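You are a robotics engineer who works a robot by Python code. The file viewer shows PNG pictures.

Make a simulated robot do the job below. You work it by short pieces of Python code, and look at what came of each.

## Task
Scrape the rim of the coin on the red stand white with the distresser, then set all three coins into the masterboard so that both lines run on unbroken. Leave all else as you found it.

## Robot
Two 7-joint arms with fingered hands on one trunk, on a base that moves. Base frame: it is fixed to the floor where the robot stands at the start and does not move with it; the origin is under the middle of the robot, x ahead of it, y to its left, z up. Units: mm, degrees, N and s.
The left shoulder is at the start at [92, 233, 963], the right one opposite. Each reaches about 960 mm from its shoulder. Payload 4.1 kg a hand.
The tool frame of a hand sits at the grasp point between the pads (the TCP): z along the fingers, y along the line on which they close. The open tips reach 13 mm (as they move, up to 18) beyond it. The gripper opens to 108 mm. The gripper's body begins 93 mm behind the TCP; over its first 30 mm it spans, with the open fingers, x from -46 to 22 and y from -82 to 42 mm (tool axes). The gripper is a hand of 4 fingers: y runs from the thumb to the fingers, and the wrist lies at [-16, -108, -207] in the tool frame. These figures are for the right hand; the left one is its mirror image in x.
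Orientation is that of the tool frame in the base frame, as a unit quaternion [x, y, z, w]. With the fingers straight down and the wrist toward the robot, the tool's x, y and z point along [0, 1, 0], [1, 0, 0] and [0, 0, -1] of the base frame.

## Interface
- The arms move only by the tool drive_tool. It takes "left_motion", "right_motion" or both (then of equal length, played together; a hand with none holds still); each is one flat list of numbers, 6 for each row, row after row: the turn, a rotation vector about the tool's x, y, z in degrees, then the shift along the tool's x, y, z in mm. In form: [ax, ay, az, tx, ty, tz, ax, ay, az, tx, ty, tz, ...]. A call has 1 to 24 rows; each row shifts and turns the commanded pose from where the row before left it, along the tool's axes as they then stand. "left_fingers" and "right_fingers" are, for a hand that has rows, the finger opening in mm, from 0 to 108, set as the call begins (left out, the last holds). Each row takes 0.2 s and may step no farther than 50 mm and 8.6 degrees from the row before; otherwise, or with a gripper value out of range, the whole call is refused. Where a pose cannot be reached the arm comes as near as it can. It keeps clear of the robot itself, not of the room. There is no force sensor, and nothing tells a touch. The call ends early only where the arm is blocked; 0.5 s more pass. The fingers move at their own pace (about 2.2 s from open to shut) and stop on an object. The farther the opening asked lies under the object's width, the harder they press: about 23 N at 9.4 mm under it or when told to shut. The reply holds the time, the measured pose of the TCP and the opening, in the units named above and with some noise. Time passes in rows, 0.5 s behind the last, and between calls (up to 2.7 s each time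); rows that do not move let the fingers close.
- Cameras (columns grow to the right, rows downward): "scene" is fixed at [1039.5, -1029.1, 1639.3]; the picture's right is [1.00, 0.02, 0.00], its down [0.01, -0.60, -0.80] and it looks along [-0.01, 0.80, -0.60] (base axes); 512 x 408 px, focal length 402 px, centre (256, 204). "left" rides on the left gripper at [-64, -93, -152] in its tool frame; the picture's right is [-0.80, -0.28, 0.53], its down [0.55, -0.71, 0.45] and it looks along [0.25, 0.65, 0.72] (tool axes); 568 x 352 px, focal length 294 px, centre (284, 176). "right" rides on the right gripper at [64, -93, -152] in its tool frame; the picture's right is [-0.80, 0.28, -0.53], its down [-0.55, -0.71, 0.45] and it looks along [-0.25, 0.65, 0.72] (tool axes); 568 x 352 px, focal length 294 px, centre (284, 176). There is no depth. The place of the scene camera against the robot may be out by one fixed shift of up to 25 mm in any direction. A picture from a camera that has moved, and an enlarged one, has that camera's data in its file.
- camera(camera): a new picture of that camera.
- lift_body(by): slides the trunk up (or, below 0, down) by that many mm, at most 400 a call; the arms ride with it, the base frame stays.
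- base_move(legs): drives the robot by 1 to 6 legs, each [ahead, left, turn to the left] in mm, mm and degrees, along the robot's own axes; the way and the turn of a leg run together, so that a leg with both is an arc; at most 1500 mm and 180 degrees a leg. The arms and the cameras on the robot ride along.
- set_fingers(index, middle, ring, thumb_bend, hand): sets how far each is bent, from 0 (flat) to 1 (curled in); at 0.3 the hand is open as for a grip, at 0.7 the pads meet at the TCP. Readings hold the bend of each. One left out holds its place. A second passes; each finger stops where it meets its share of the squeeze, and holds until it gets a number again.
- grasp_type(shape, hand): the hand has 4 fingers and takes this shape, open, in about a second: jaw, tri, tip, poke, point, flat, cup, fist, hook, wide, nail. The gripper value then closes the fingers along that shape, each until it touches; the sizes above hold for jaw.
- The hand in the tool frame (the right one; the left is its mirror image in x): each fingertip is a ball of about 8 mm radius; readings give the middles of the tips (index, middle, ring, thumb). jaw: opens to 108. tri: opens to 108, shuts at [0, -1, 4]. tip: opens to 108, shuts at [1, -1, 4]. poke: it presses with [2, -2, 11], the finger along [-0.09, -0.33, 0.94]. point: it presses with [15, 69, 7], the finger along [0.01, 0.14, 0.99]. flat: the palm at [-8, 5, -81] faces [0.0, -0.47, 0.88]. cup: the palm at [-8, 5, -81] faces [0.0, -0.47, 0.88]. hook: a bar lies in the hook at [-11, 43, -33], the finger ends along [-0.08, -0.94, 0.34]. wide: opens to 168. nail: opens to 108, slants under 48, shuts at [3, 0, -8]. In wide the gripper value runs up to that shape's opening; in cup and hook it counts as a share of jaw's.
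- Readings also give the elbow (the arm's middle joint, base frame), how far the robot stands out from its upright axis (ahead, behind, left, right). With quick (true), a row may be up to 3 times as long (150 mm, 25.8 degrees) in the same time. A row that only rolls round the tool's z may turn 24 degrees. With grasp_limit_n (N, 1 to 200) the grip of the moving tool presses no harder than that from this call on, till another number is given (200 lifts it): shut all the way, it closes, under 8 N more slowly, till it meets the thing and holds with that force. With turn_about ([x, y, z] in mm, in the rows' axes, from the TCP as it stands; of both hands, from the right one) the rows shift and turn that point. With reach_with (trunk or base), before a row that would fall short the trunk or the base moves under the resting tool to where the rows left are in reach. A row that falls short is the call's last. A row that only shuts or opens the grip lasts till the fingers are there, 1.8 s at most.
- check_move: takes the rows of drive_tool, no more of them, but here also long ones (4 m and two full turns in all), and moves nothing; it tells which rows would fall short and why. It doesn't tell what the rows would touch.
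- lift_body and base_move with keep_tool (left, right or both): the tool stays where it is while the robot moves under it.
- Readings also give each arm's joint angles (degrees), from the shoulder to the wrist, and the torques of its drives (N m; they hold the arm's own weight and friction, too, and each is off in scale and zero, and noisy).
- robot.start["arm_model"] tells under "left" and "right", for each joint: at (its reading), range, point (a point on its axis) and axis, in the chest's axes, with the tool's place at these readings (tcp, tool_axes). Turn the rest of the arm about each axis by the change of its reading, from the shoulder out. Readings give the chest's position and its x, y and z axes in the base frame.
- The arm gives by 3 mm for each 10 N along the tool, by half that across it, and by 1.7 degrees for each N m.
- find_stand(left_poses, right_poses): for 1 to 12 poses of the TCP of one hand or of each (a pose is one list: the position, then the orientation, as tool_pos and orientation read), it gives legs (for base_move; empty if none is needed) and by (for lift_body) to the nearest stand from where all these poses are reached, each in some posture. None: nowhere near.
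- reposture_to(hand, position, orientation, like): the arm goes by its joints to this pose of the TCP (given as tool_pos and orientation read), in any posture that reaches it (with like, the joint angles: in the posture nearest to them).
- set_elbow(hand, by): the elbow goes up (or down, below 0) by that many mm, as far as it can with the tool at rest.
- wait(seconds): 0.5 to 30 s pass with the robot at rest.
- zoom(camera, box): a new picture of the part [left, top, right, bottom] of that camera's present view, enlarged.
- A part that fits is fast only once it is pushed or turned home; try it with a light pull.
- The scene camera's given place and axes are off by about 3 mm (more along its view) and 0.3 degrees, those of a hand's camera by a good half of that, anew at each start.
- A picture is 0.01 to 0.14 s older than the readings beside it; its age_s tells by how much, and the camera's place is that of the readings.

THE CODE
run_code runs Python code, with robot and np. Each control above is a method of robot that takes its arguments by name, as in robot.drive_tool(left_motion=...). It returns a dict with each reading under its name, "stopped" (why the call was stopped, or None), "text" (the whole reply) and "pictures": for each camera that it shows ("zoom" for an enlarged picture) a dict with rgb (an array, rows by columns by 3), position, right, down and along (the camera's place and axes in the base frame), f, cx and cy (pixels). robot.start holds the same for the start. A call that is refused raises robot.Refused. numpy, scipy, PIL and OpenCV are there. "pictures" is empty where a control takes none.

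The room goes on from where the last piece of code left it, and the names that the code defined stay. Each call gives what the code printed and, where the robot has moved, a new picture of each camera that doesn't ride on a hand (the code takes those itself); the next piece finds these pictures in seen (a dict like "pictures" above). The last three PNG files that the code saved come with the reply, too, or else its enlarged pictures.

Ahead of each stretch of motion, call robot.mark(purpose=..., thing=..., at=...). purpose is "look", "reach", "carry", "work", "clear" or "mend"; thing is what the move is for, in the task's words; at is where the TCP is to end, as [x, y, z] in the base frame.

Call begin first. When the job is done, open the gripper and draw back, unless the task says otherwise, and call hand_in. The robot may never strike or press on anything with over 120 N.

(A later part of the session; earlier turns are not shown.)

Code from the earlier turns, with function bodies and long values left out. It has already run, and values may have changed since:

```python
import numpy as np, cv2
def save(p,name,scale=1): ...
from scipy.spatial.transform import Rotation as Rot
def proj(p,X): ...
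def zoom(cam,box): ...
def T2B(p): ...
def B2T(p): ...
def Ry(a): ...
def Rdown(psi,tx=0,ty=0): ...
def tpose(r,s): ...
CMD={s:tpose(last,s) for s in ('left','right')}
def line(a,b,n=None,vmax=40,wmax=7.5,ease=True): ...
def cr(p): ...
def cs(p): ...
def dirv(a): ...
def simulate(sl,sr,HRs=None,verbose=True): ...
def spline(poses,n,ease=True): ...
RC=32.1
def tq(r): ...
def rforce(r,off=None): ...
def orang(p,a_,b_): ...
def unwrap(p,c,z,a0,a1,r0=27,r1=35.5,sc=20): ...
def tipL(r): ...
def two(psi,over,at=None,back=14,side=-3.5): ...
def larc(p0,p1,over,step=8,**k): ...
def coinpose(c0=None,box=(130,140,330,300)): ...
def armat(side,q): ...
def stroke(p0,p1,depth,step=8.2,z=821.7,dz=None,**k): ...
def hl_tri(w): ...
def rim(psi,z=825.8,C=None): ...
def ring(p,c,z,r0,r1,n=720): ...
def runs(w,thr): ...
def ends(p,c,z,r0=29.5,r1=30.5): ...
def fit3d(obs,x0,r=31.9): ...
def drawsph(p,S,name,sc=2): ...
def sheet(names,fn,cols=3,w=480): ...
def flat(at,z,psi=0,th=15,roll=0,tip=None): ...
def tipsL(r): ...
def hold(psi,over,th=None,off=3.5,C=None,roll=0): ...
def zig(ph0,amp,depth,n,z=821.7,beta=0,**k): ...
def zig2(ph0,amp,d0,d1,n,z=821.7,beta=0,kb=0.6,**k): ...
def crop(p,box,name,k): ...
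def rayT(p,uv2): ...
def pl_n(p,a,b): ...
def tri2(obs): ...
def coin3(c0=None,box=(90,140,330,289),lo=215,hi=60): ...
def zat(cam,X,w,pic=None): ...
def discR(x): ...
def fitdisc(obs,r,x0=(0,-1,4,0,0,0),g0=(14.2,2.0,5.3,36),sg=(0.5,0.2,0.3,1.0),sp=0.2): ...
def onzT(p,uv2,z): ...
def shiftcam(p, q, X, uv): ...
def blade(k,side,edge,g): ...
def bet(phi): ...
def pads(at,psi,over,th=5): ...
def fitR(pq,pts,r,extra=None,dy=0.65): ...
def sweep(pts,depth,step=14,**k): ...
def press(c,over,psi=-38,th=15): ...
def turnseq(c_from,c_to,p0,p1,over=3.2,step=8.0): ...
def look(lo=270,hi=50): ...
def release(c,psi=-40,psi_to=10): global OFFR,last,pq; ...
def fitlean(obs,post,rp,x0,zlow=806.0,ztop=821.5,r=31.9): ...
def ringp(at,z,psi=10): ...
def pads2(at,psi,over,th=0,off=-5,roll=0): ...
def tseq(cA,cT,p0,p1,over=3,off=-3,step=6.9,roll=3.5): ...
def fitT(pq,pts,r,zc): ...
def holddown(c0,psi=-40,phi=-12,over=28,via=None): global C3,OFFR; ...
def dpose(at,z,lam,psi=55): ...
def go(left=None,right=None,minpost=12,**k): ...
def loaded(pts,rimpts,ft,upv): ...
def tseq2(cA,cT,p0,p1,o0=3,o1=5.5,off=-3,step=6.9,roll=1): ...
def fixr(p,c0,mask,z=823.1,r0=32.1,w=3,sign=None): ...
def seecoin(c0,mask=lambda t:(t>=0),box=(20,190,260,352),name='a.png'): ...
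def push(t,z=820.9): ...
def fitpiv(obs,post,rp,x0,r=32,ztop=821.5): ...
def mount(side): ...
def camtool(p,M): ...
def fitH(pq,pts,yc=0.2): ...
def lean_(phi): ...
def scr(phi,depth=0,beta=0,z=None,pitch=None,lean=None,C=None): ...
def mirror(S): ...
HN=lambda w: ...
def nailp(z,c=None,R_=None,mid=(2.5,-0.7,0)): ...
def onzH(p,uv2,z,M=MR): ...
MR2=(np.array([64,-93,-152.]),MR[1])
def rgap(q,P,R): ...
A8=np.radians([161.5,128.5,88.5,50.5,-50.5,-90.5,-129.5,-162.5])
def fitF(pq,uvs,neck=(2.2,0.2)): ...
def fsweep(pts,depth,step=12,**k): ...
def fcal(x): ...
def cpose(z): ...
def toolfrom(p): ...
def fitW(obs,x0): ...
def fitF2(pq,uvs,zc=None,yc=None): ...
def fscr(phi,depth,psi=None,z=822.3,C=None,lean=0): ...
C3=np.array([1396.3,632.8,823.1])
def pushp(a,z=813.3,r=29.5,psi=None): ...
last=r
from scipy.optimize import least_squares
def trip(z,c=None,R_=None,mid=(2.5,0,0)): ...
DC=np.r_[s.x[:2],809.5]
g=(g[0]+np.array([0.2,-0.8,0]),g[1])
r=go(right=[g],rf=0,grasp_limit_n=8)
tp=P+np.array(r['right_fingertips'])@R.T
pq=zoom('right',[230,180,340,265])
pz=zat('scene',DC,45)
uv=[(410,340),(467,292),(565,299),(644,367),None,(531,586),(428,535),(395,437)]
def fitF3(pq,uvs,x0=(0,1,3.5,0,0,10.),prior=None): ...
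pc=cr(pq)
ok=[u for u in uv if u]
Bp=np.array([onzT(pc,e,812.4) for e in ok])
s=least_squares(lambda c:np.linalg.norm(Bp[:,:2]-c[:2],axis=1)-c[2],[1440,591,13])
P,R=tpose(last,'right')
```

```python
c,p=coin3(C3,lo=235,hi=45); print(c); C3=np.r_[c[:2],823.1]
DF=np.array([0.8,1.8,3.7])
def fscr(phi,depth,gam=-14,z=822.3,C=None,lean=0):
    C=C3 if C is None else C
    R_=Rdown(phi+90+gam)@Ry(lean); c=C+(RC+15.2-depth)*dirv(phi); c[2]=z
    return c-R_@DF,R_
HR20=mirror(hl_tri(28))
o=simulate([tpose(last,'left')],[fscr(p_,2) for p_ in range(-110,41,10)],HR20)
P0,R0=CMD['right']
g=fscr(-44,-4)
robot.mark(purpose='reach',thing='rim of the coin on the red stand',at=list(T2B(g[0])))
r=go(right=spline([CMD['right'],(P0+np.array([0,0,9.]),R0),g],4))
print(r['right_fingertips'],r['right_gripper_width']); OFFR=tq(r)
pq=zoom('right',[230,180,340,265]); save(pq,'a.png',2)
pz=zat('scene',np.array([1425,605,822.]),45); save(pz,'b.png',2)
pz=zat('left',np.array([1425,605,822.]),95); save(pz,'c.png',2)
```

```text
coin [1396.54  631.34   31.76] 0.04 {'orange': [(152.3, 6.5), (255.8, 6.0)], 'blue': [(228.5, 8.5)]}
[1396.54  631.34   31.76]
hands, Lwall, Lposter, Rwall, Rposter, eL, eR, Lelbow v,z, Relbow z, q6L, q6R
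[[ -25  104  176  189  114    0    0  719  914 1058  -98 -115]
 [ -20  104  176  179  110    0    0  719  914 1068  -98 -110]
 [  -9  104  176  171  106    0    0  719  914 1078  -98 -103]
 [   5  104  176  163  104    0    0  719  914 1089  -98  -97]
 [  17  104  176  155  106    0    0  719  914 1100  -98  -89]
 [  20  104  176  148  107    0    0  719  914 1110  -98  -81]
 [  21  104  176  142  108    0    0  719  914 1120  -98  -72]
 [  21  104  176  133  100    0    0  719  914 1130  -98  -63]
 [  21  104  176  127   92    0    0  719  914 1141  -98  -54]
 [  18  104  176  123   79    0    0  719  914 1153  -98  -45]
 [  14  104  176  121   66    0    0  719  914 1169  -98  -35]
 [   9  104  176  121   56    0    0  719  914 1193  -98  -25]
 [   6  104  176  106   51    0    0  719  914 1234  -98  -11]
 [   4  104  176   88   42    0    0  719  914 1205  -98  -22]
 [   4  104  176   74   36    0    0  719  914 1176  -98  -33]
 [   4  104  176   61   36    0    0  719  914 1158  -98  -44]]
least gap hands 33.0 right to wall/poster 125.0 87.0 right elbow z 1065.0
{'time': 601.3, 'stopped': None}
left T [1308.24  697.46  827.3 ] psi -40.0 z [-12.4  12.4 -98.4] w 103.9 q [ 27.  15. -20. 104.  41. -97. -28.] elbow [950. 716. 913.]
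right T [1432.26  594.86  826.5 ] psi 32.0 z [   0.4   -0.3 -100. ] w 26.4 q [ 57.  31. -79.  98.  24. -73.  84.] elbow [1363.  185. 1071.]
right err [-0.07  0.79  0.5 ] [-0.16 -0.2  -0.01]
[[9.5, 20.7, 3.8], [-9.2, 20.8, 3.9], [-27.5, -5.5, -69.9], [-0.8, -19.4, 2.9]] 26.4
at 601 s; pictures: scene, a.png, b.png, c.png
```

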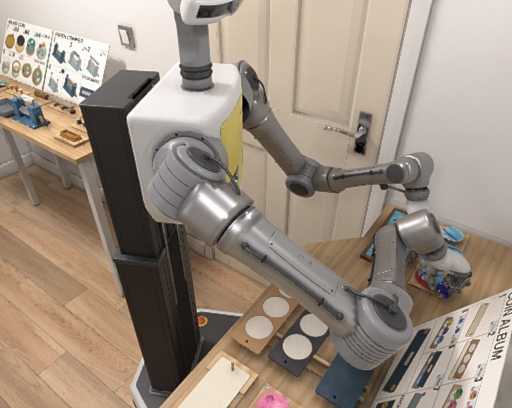

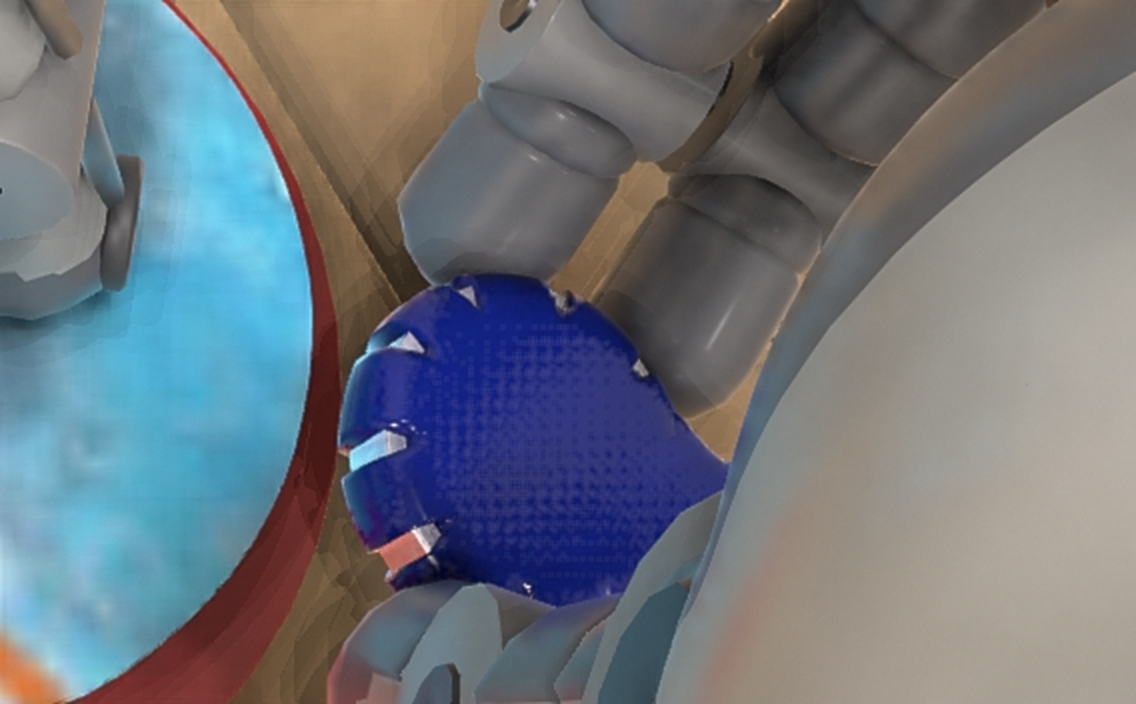

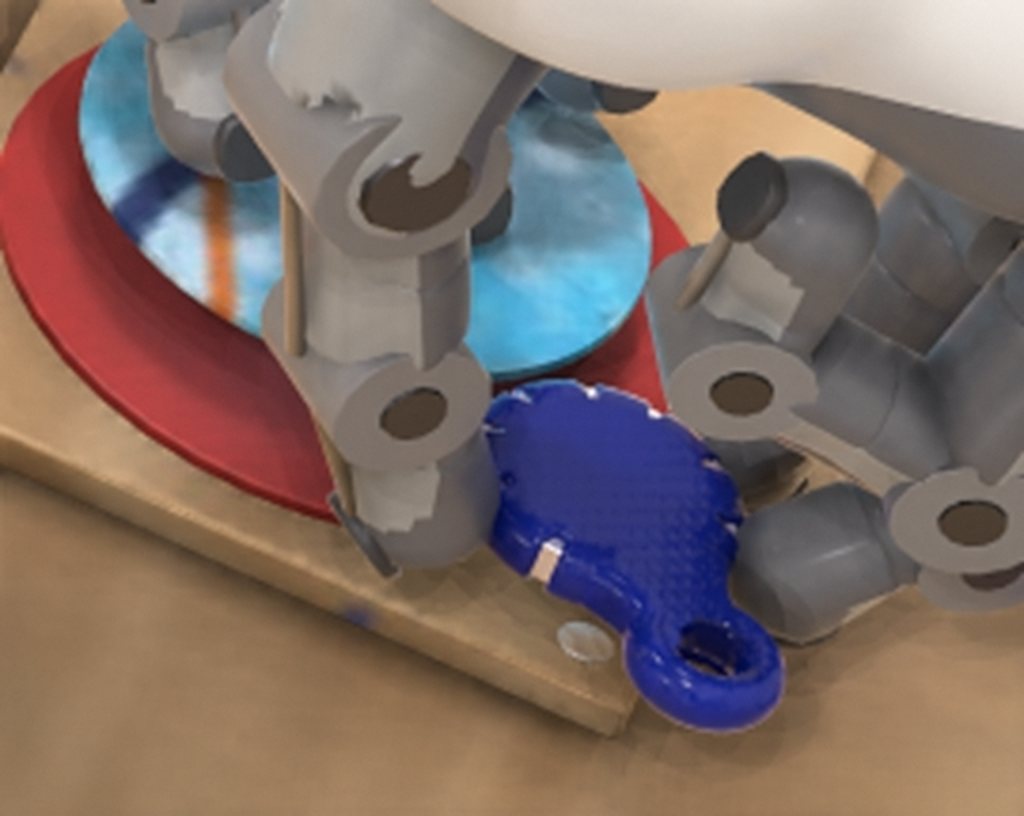

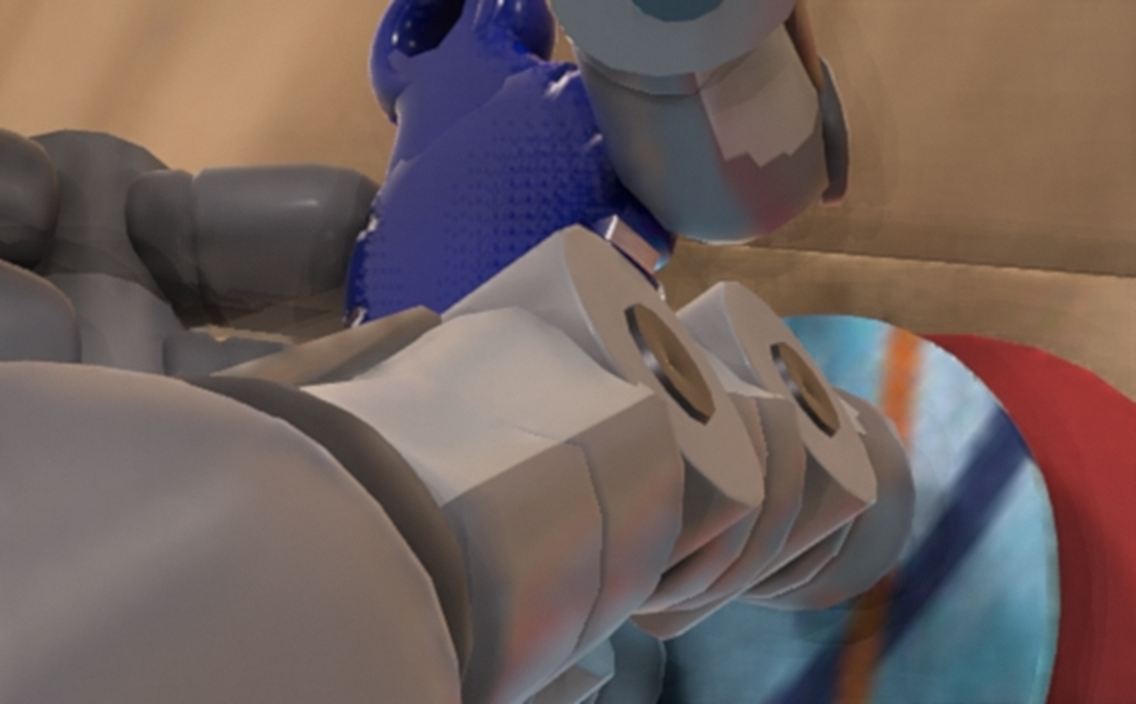

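```python
kz=dict(z=821.9)
seq=line(CMD['right'],fscr(-44,5,**kz),n=2)+fsweep([-44,-66,-18,-66,-30],5,step=12,**kz)
robot.mark(purpose='work',thing='rim of the coin on the red stand',at=list(T2B(seq[-1][0])))
r=go(right=seq)
print(r['right_fingertips'],r['right_gripper_width'],rforce(r)[0])
c,p=coin3(C3,lo=235,hi=45)
pq=zoom('right',[200,180,330,290]); save(pq,'a.png',2)
pz=zat('scene',np.array([1412,608,822.]),45); save(pz,'b.png',2)
```

```text
least gap hands 19.0 right to wall/poster 125.0 76.0 right elbow z 1040.0
Traceback (most recent call last):
  File "code397", line 4, in <module>
    r=go(right=seq)
  File "code261", line 12, in go
    return _go2(left=left,right=right,**k)
  File "code232", line 9, in go
    return _go(left=left,right=right,**k)
  File "code16", line 35, in go
    r=robot.drive_tool(**k); last=r
Refused: row 3 steps farther than a row can; nothing moved
at 601 s; pictures: scene
```

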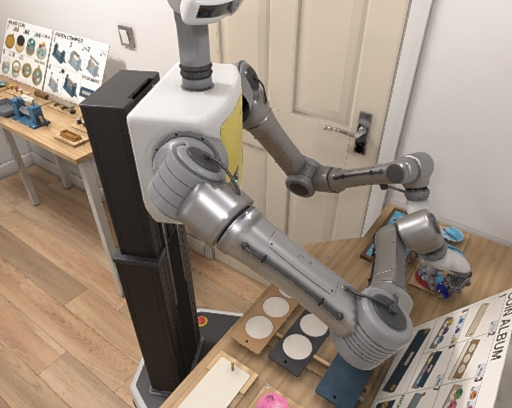

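```python
r=go(right=seq,quick=True)
print(r['right_fingertips'],r['right_gripper_width'],rforce(r)[0])
c,p=coin3(C3,lo=235,hi=45)
pq=zoom('right',[200,180,330,290]); save(pq,'a.png',2)
pz=zat('scene',np.array([1412,608,822.]),45); save(pz,'b.png',2)
```

```text
least gap hands 19.0 right to wall/poster 125.0 76.0 right elbow z 1040.0
{'time': 604.8, 'stopped': None}
left T [1308.44  697.35  827.6 ] psi -39.9 z [-12.1  12.4 -98.5] w 103.9 q [ 27.  15. -20. 104.  41. -97. -28.] elbow [950. 716. 913.]
right T [1432.07  608.2   825.4 ] psi 45.6 z [   0.7   -0.7 -100. ] w 21.9 q [ 60.  32. -81.  97.  28. -62.  72.] elbow [1374.  185. 1083.]
right err [-0.42 -0.13 -0.2 ] [-0.38 -0.43 -0.38]
[[9.2, 15.0, 3.1], [-10.7, 20.2, 4.1], [-26.7, -4.3, -70.9], [0.0, -17.1, 3.2]] 21.9 [-0.4 -1. ]
coin [1397.61  631.28   32.04] 0.09 {'orange': [(148.1, 6.5), (255.7, 5.5)], 'blue': [(228.5, 8.5), (301.2, 10.5)]}
at 605 s; pictures: scene, a.png, b.png
```

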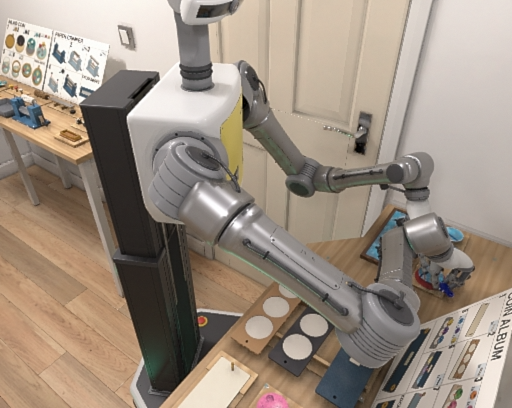

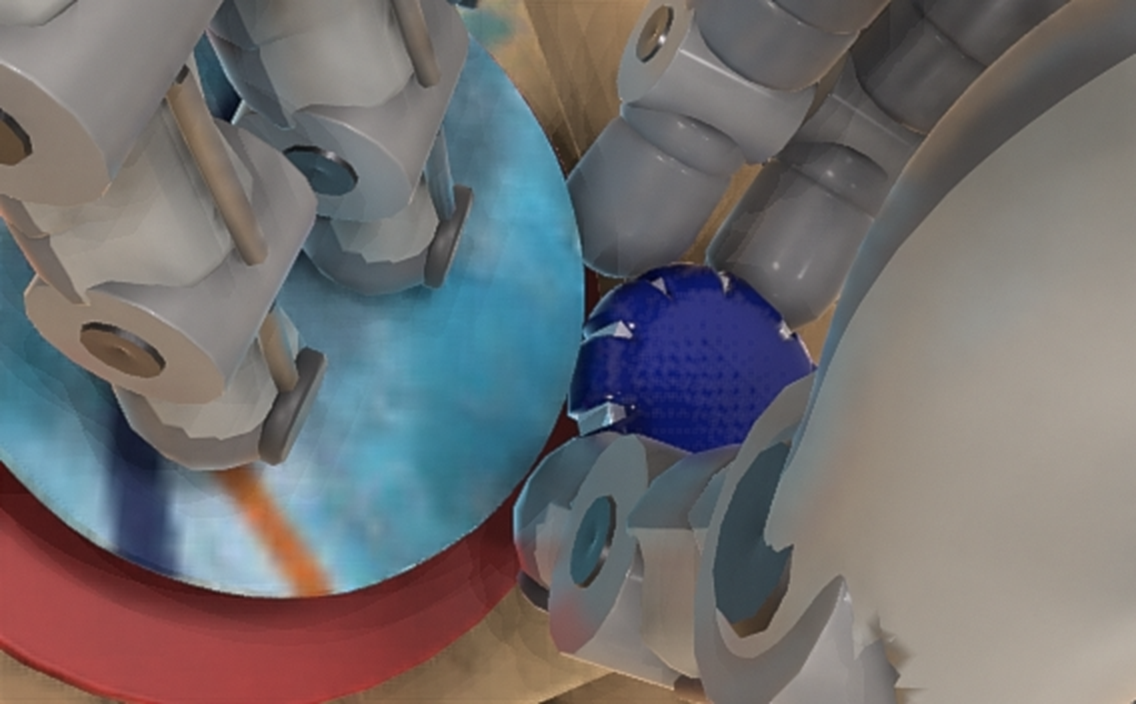

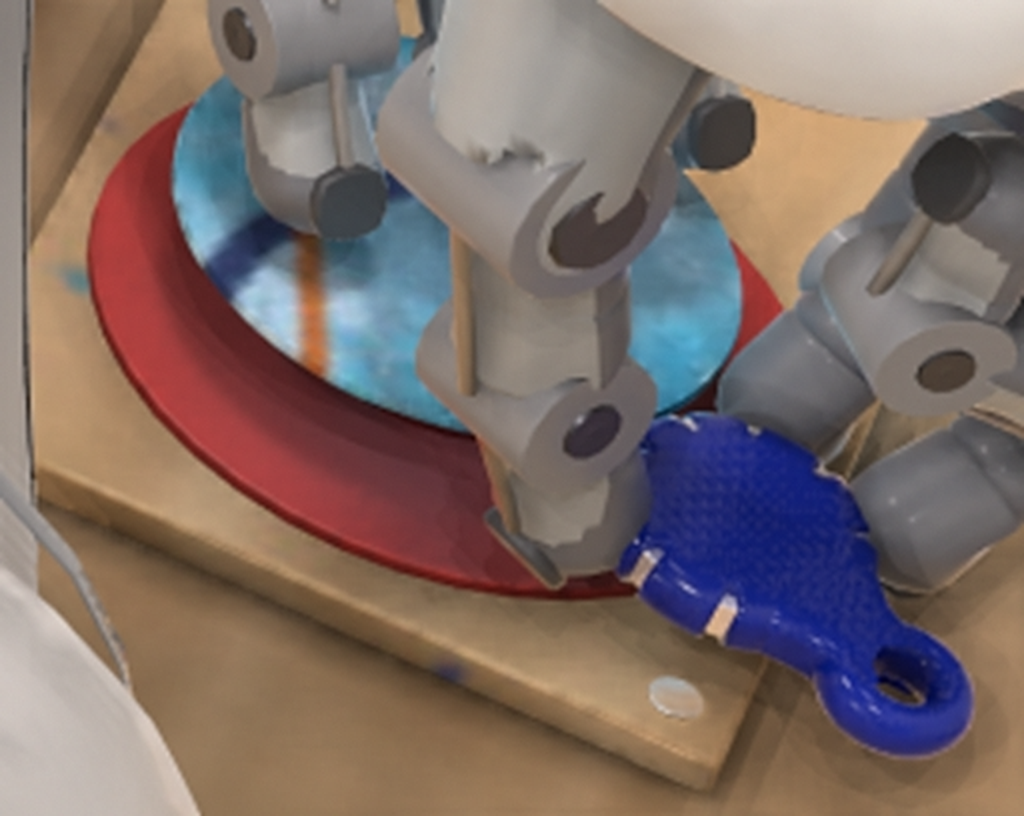

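```python
p1=zat('left',np.array([1385,825,823.]),95); save(p1,'a.png',2)
p2=zat('right',np.array([1392,602,823.]),95); save(p2,'b.png',2)
p3=zat('scene',np.array([1402,833,823.]),50); save(p3,'c.png',2)
```

```text
at 605 s; pictures: a.png, b.png, c.png
```

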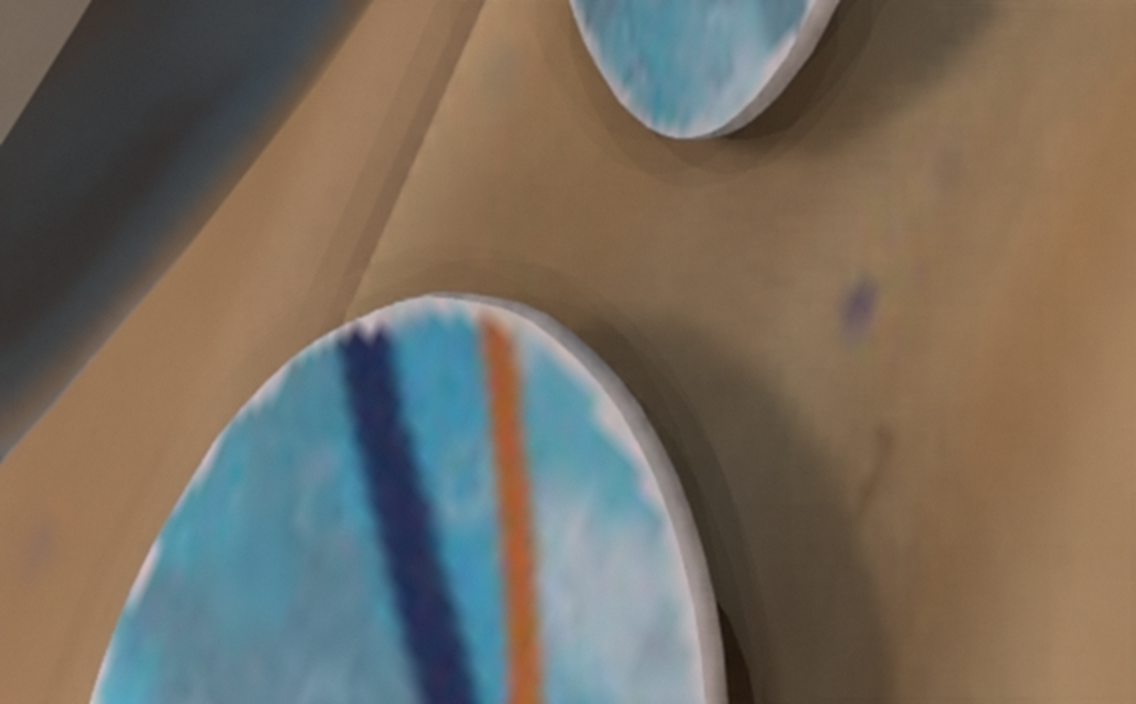

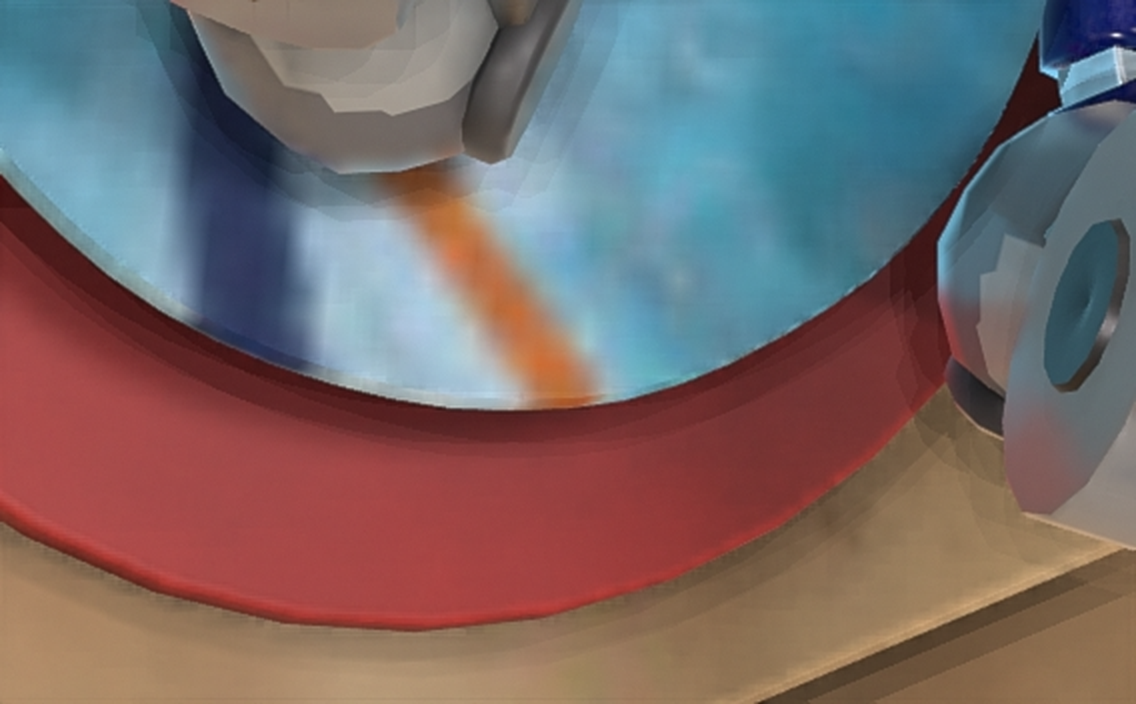

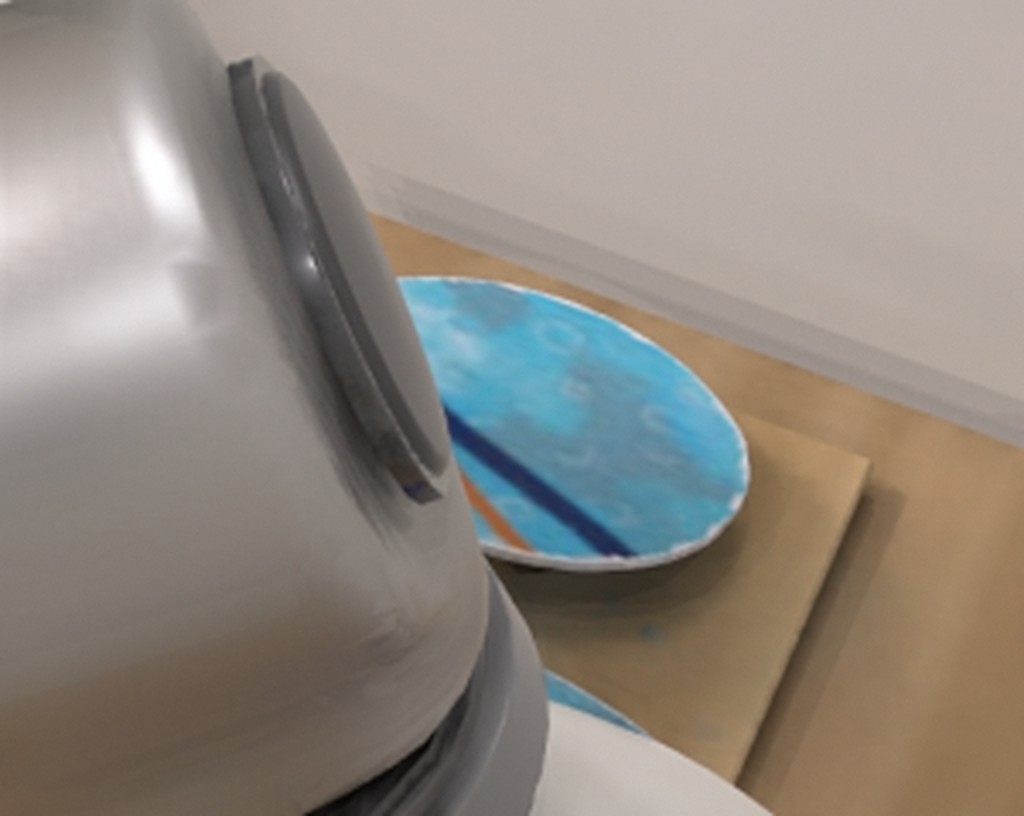

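```python
import linecache,re
ks=sorted([k for k in linecache.cache if re.fullmatch(r'code\d+',str(k))],key=lambda k:int(k[4:]))
print(len(ks),ks[0],ks[-1])
SRC={int(k[4:]):''.join(linecache.getlines(k)) for k in ks}
for i,s in SRC.items():
    if "purpose='work'" in s and 'rim' in s and i<398:
        L=[l.strip() for l in s.splitlines() if ('scr(' in l or 'sweep(' in l) and not l.startswith('def')]
        print(i,' | '.join(L)[:420])
```

```text
401 code0 code400
50 
70 
133 print(scr(-62,-4.3)[0],CMD['right'][0]) | robot.mark(purpose='work',thing='rim of the coin on the red stand',at=list(T2B(scr(-62,1.5)[0]))) | r=go(right=[scr(-62,-1),scr(-62,1.0),scr(-62,2.0)]); print(r['right_fingertips'],force('right',r,rF))
144 robot.mark(purpose='work',thing='rim of the coin on the red stand',at=list(T2B(scr(-16,7)[0]))) | r=go(right=[scr(-16,5),scr(-18,7)],left=[CMD['left']],quiet=True); print(rforce(r)[:2]) | for k in range(2): seq+=[scr(-33,7),scr(-48,7),scr(-48,7),scr(-33,7),scr(-18,7),scr(-18,7)]
155 sr=[scr(-20,-2.5,z=821.7)]*2+[scr(-20,0.5,z=821.7),scr(-20,2.5,z=821.7),scr(-20,3,z=821.7)]
156 
189 a=pat[i%4]; o.append(scr(ph0+a,depth,beta=beta-a*0.6,z=z,**k)) | sr=[CMD['right'],scr(-25,0),scr(-25,2.5)]+zig(-25,16,3,20)+[scr(-25,0.5)]
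190 o.append(scr(ph0+a,d0,beta=beta-a*kb,z=z,C=C3-(d-d0)*dirv(ph0),**k)) | sr=[scr(-25,0),scr(-25,3)]+zig2(-25,15,4,10,12)
198 sr=[scr(-30,3)]+sweep([-30,-98,12,-98],3.5)
208 o=simulate([tpose(last,'left')],sweep([-50,-98,12],7,step=20),HR20,verbose=False); print(o[:,[0,4]].round().T) | sr=[scr(-50,1),scr(-48,4)]+sweep([-48,10,-60],6,step=11)
214 sr=[scr(-30,-1),scr(-31,2),scr(-37,4),scr(-45,6),scr(-50,7)]
236 sr=[scr(-12,-1),scr(-10,2),scr(-4,4)]+sweep([-4,14,-99],5.5,step=11)
237 sr=sweep([-99,14,-99,14],5.8,step=14.2); print(len(sr))
255 sr=[scr(-12,-4,z=824.3),scr(-12,-1,z=824),scr(-10,2,z=823.8),scr(-3,4,z=823.5),scr(6,5,z=823.3,beta=-3),scr(14,5.5,beta=-5)]
259 sr=[scr(-27,0.5,z=821.8),scr(-32,2,z=821.7),scr(-38,3.5,z=821.8),scr(-44,4.5,z=822.0)]
263 sr=[scr(-30,-4,z=821.8),scr(-30,-2,z=821.5),scr(-32,0.5,z=821.5),scr(-36,2,z=821.7),scr(-42,3,z=822),scr(-48,3.5,z=822)]
264 sr=[scr(-50,4,z=822.8)]+sweep([-50,-99],4.5,step=11)
265 sr=sweep([-99,12,-97,12],4.8,step=14); print(len(sr))
290 robot.mark(purpose='work',thing='rim of the coin on the red stand',at=list(T2B(scr(-99,4)[0]))) | r=go(right=line(CMD['right'],scr(-20,3.0),n=3)); c=look(lo=240,hi=45)
322 robot.mark(purpose='work',thing='rim of the coin on the red stand',at=list(T2B(scr(-99,4)[0]))) | r=go(right=line(CMD['right'],scr(-45,2.5),n=3)); c=look(lo=250,hi=55)
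329 robot.mark(purpose='work',thing='rim of the coin on the red stand',at=list(T2B(scr(-95,3)[0]))) | r=go(right=line(CMD['right'],scr(-45,-2),n=2)+[scr(-45,1),scr(-45,2.5)]); c=look(lo=250,hi=55)
335 robot.mark(purpose='work',thing='rim of the coin on the red stand',at=list(T2B(scr(-90,3)[0]))) | r=go(right=[scr(-44,-3,z=824,lean=-3),scr(-45,-2.5,z=823.5),scr(-43,0.5,z=823.3),scr(-39,1.8,z=822.8),scr(-35,2.2,z=822.2),scr(-31,2.5,z=821.7),scr(-28,2.8,z=822)]); c=look(lo=240,hi=45)
369 C3=np.array([1396.3,632.8,823.1]); print(fscr(-41,0)[0]) | robot.mark(purpose='work',thing='rim of the coin on the red stand',at=list(T2B(fscr(-41,2)[0]))) | r=go(right=line(CMD['right'],fscr(-41,-2.5),n=2)+[fscr(-41,0.5),fscr(-41,2.5)]); print(r['right_fingertips'],rforce(r)[0])
397 seq=line(CMD['right'],fscr(-44,5,**kz),n=2)+fsweep([-44,-66,-18,-66,-30],5,step=12,**kz)
at 605 s; pictures: none, as the robot has not moved
```

```python
pq=zoom('right',[255,205,325,260]); save(pq,'a.png',2)
pz=zat('scene',np.array([1438,600,822.]),30); save(pz,'b.png',2)
pz2=zat('left',np.array([1437,603,822.]),70); save(pz2,'c.png',2)
```

```text
at 605 s; pictures: a.png, b.png, c.png
```

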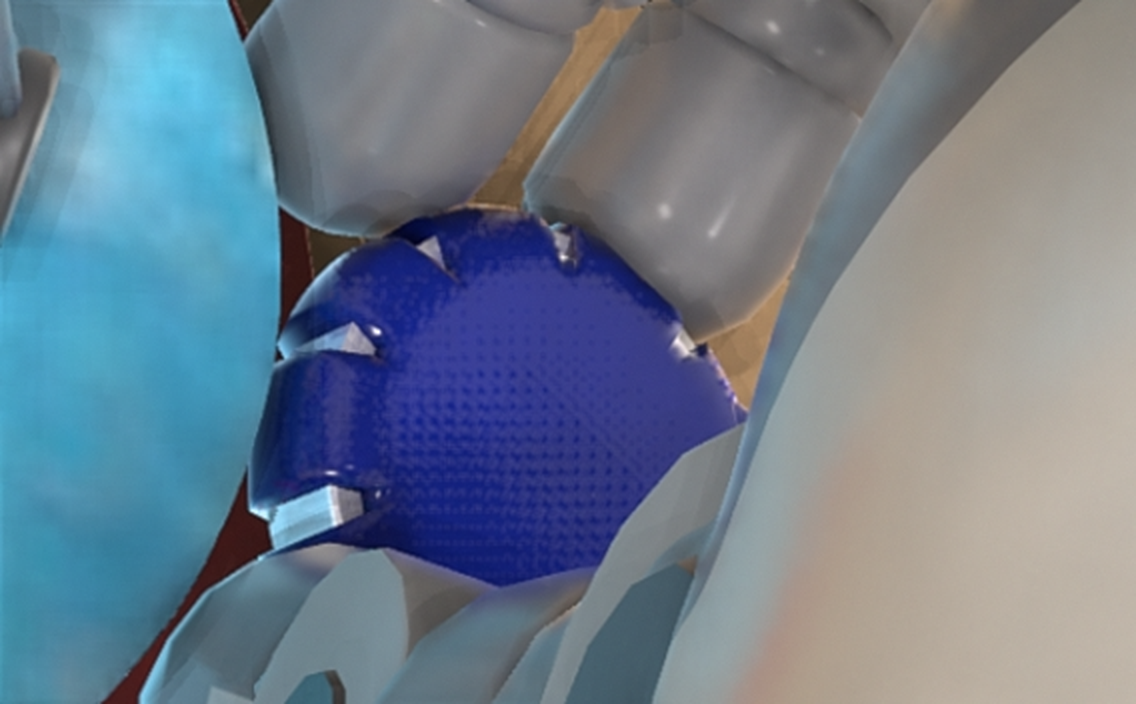

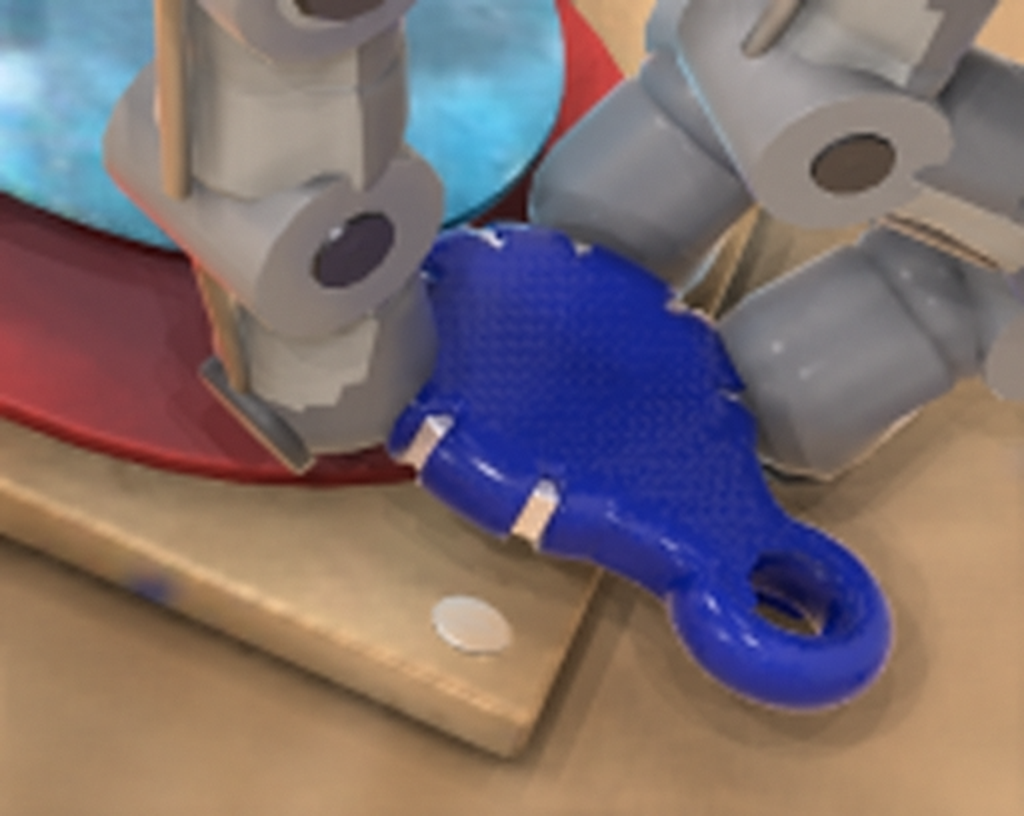

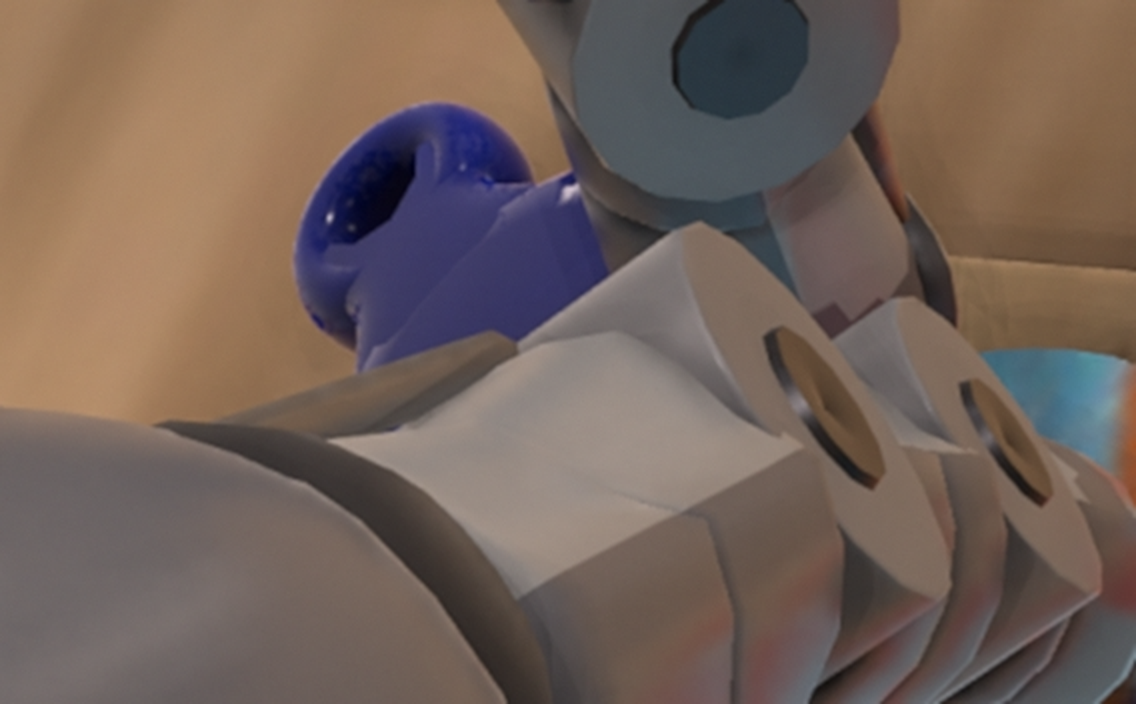

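```python
P,R=tpose(last,'right')
uv=[(352,340),(432,252),(565,245),(683,343),None,None,None,(345,505)]
x=fitF3(pq,uv,x0=(-5,1,3.5,0,0,-10.))
pc=cr(pq); ok=[u for u in uv if u]
for z in (823.5,824.5,825.5):
    Bp=np.array([onzT(pc,e,z) for e in ok])
    s=least_squares(lambda c:np.linalg.norm(Bp[:,:2]-c[:2],axis=1)-13.1,[1437,603]); print(z,s.x.round(1),s.fun.round(1),'in hand',(R.T@(np.r_[s.x[:2],z-2.9]-P)).round(1),np.degrees(np.arctan2(*(Bp[:,:2]-s.x).T[::-1])).round())
ps_=cs(pz)
for z in (823.5,824.5,825.5):
    Bs=np.array([onzT(ps_,e,z) for e in [(492,238),(581,250),(678,305),(735,395),(547,492),(437,425),(428,275)]])
    s=least_squares(lambda c:np.linalg.norm(Bs[:,:2]-c[:2],axis=1)-c[2],[1437,603,13]); e_=onzT(ps_,(788,592),z-0.5)
    print(z,s.x.round(1),s.fun.round(1),'eyelet',e_.round(1),np.degrees(np.arctan2(*(e_[:2]-s.x[:2])[::-1])).round(1),np.linalg.norm(e_[:2]-s.x[:2]).round(1))
print('corner by scene',onzT(ps_,(531,713),806),'screw',onzT(ps_,(472,625),806))
```

```text
centre [-7.  -2.3  0.5] rot [  1.4   6.1 -16.9] res 0.8
823.5 [1438.2  604.7] [ 0.   0.2  0.2 -0.6 -0.5] in hand [-6.8  1.7  4.9] [131.  99.  61.  24. 170.]
824.5 [1437.4  604.5] [ 0.   0.2  0.2 -0.6 -0.6] in hand [-6.4  1.   3.9] [131.  99.  62.  24. 169.]
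825.5 [1436.6  604.2] [ 0.   0.2  0.2 -0.7 -0.6] in hand [-6.   0.4  2.9] [131.  99.  62.  25. 169.]
823.5 [1438.3  605.3   13.7] [ 0.5  0.6  0.  -0.6  0.4  0.1 -1. ] eyelet [1459.1  592.6  823. ] -31.4 24.4
824.5 [1438.3  604.2   13.6] [ 0.5  0.6  0.  -0.6  0.4  0.1 -1. ] eyelet [1459.1  591.5  824. ] -31.4 24.4
825.5 [1438.3  603.2   13.6] [ 0.5  0.6  0.  -0.6  0.4  0.1 -1. ] eyelet [1459.1  590.5  825. ] -31.4 24.4
corner by scene [1445.8   585.26  806.  ] screw [1439.35  591.76  806.  ]
at 605 s; pictures: none, as the robot has not moved
```

```python
DF=np.array([-6.6,1.3,4.0])
Rs_=Rdown(32.5); cT=np.array([1438.2,592.4,814.2])
g=(cT-Rs_@DF+np.array([0.2,-0.7,-0.3]),Rs_); print(g[0])
mid=(CMD['right'][0]+np.array([3.5,-4,0]),Rdown(42))
robot.mark(purpose='mend',thing='distresser',at=list(T2B(g[0])))
r=go(right=spline([CMD['right'],mid,(g[0]+np.array([0,0,3]),Rs_),g],5))
print(r['right_fingertips'],r['right_gripper_width'])
pq=zoom('right',[235,185,345,270]); save(pq,'a.png',2)
pz=zat('scene',np.array([1438,592,812.]),36); save(pz,'b.png',2)
```

```text
[1433.76  596.57  817.9 ]
least gap hands 28.0 right to wall/poster 127.0 93.0 right elbow z 1064.0
{'time': 606.3, 'stopped': None}
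left T [1308.55  696.83  827.8 ] psi -39.9 z [-12.1  12.4 -98.5] w 103.9 q [ 27.  15. -20. 104.  41. -97. -28.] elbow [950. 716. 913.]
right T [1435.47  597.79  819.3 ] psi 32.4 z [   0.4    0.1 -100. ] w 22.5 q [ 58.  30. -80.  97.  24. -71.  84.] elbow [1364.  189. 1068.]
right err [1.71 1.23 1.4 ] [ 0.07 -0.25 -0.11]
[[8.4, 18.0, 3.3], [-10.7, 20.2, 4.1], [-26.9, -5.6, -67.1], [-1.1, -17.4, 3.2]] 22.5
at 606 s; pictures: scene, a.png, b.png
```

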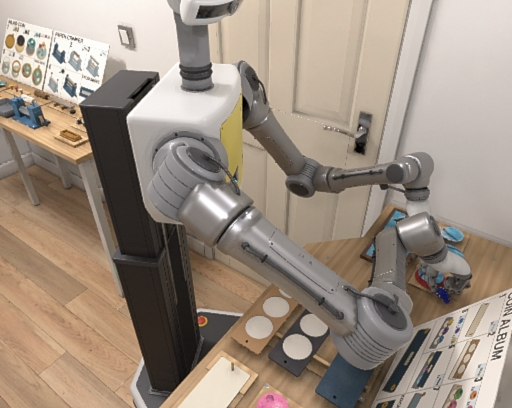

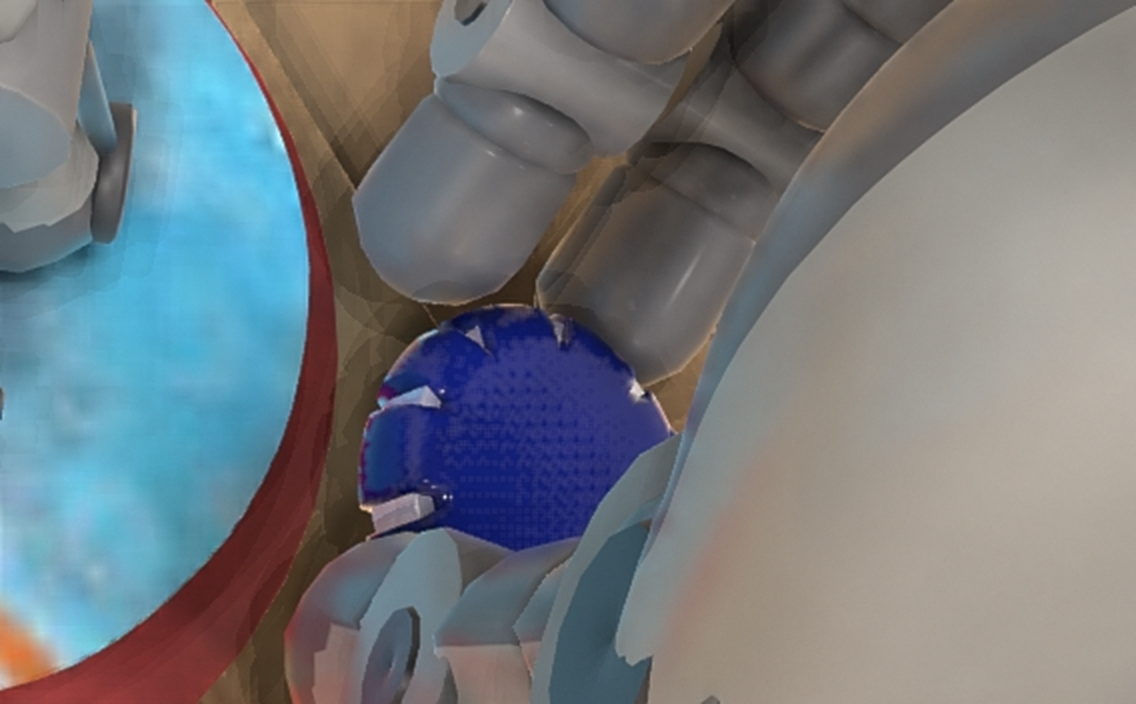

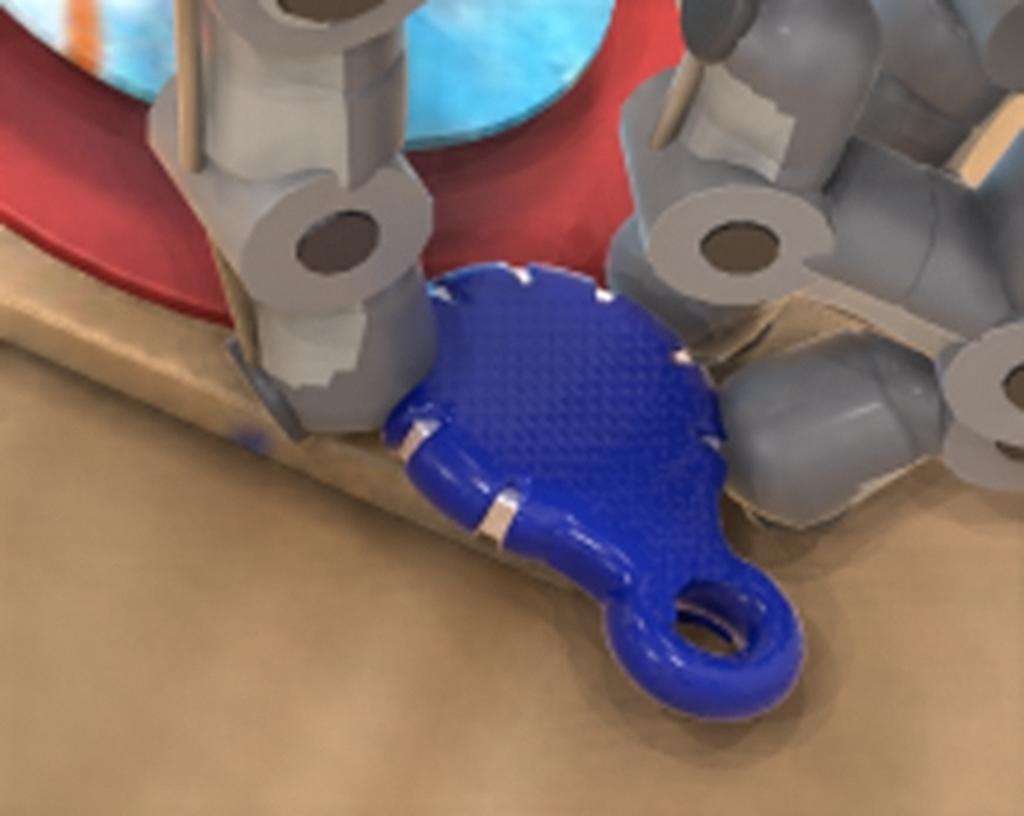

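```python
def tri2(pa,ua,pb,ub):
    oa,ob=B2T(pa['position']),B2T(pb['position']); da,db=rayT(pa,ua),rayT(pb,ub)
    t=np.linalg.lstsq(np.c_[da,-db],ob-oa,rcond=None)[0]; A,B=oa+t[0]*da,ob+t[1]*db
    return (A+B)/2,np.linalg.norm(A-B)
pc=cr(pq); ps_=cs(pz)
for ua,ub in [((427,398),(521,273)),((477,337),(604,294)),((561,332),(682,356)),((637,388),(710,440)),((420,505),(443,293))]:
    X,e=tri2(pc,ua,ps_,ub); print(X.round(1),round(e,1))
for z in (816.5,817.5,818.5):
    Bp=np.array([onzT(pc,e,z) for e in [(427,398),(477,337),(561,332),(637,388),(420,505)]])
    s=least_squares(lambda c:np.linalg.norm(Bp[:,:2]-c[:2],axis=1)-13.1,[1437,593])
    Bs=np.array([onzT(ps_,e,z) for e in [(521,273),(604,294),(682,356),(710,440),(512,497),(425,425),(443,293)]])
    s2=least_squares(lambda c:np.linalg.norm(Bs[:,:2]-c[:2],axis=1)-c[2],[1437,593,13]); e_=onzT(ps_,(710,610),z-0.5)
    print(z,s.x.round(1),s2.x.round(1),np.degrees(np.arctan2(*(e_[:2]-s2.x[:2])[::-1])).round(1))
```

```text
[1431.6  602.1  818.4] 0.9
[1438.6  604.   818.4] 0.8
[1446.5  600.9  818.1] 0.9
[1451.3  593.7  816.7] 0.8
[1426.3  595.8  818. ] 1.1
816.5 [1438.7  590.5] [1438.5  591.7   14.1] -42.8
817.5 [1437.9  590.5] [1438.5  590.7   14. ] -42.8
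818.5 [1437.1  590.5] [1438.5  589.7   14. ] -42.8
at 606 s; pictures: none, as the robot has not moved
```

```python
P0,R0=CMD['right']; g=(P0+np.array([0.2,2.2,0.6]),R0)
r=go(right=[g],quiet=True)
r=go(right=[g],rf=36,grasp_limit_n=5)
print(r['right_fingertips'],r['right_gripper_width'])
pq=zoom('right',[235,185,345,270]); save(pq,'a.png',2)
pz=zat('scene',np.array([1438,592,812.]),36); save(pz,'b.png',2)
```

```text
right err [-0.6   0.85  0.8 ] [-0.02 -0.11 -0.11]
{'time': 608.3, 'stopped': None}
left T [1308.41  697.21  827.5 ] psi -40.0 z [-12.4  12.4 -98.4] w 103.9 q [ 27.  15. -20. 104.  41. -97. -28.] elbow [949. 719. 915.]
right T [1434.76  600.59  818.7 ] psi 32.4 z [   0.2   -0.  -100. ] w 36.9 q [ 58.  30. -80.  97.  24. -71.  84.] elbow [1366.  193. 1067.]
right err [0.8  1.82 0.2 ] [-0.02 -0.11 -0.11]
[[8.9, 26.9, 4.4], [-9.1, 25.5, 3.8], [-27.6, -7.7, -61.1], [-2.3, -28.5, 3.0]] 36.9
at 608 s; pictures: scene, a.png, b.png
```

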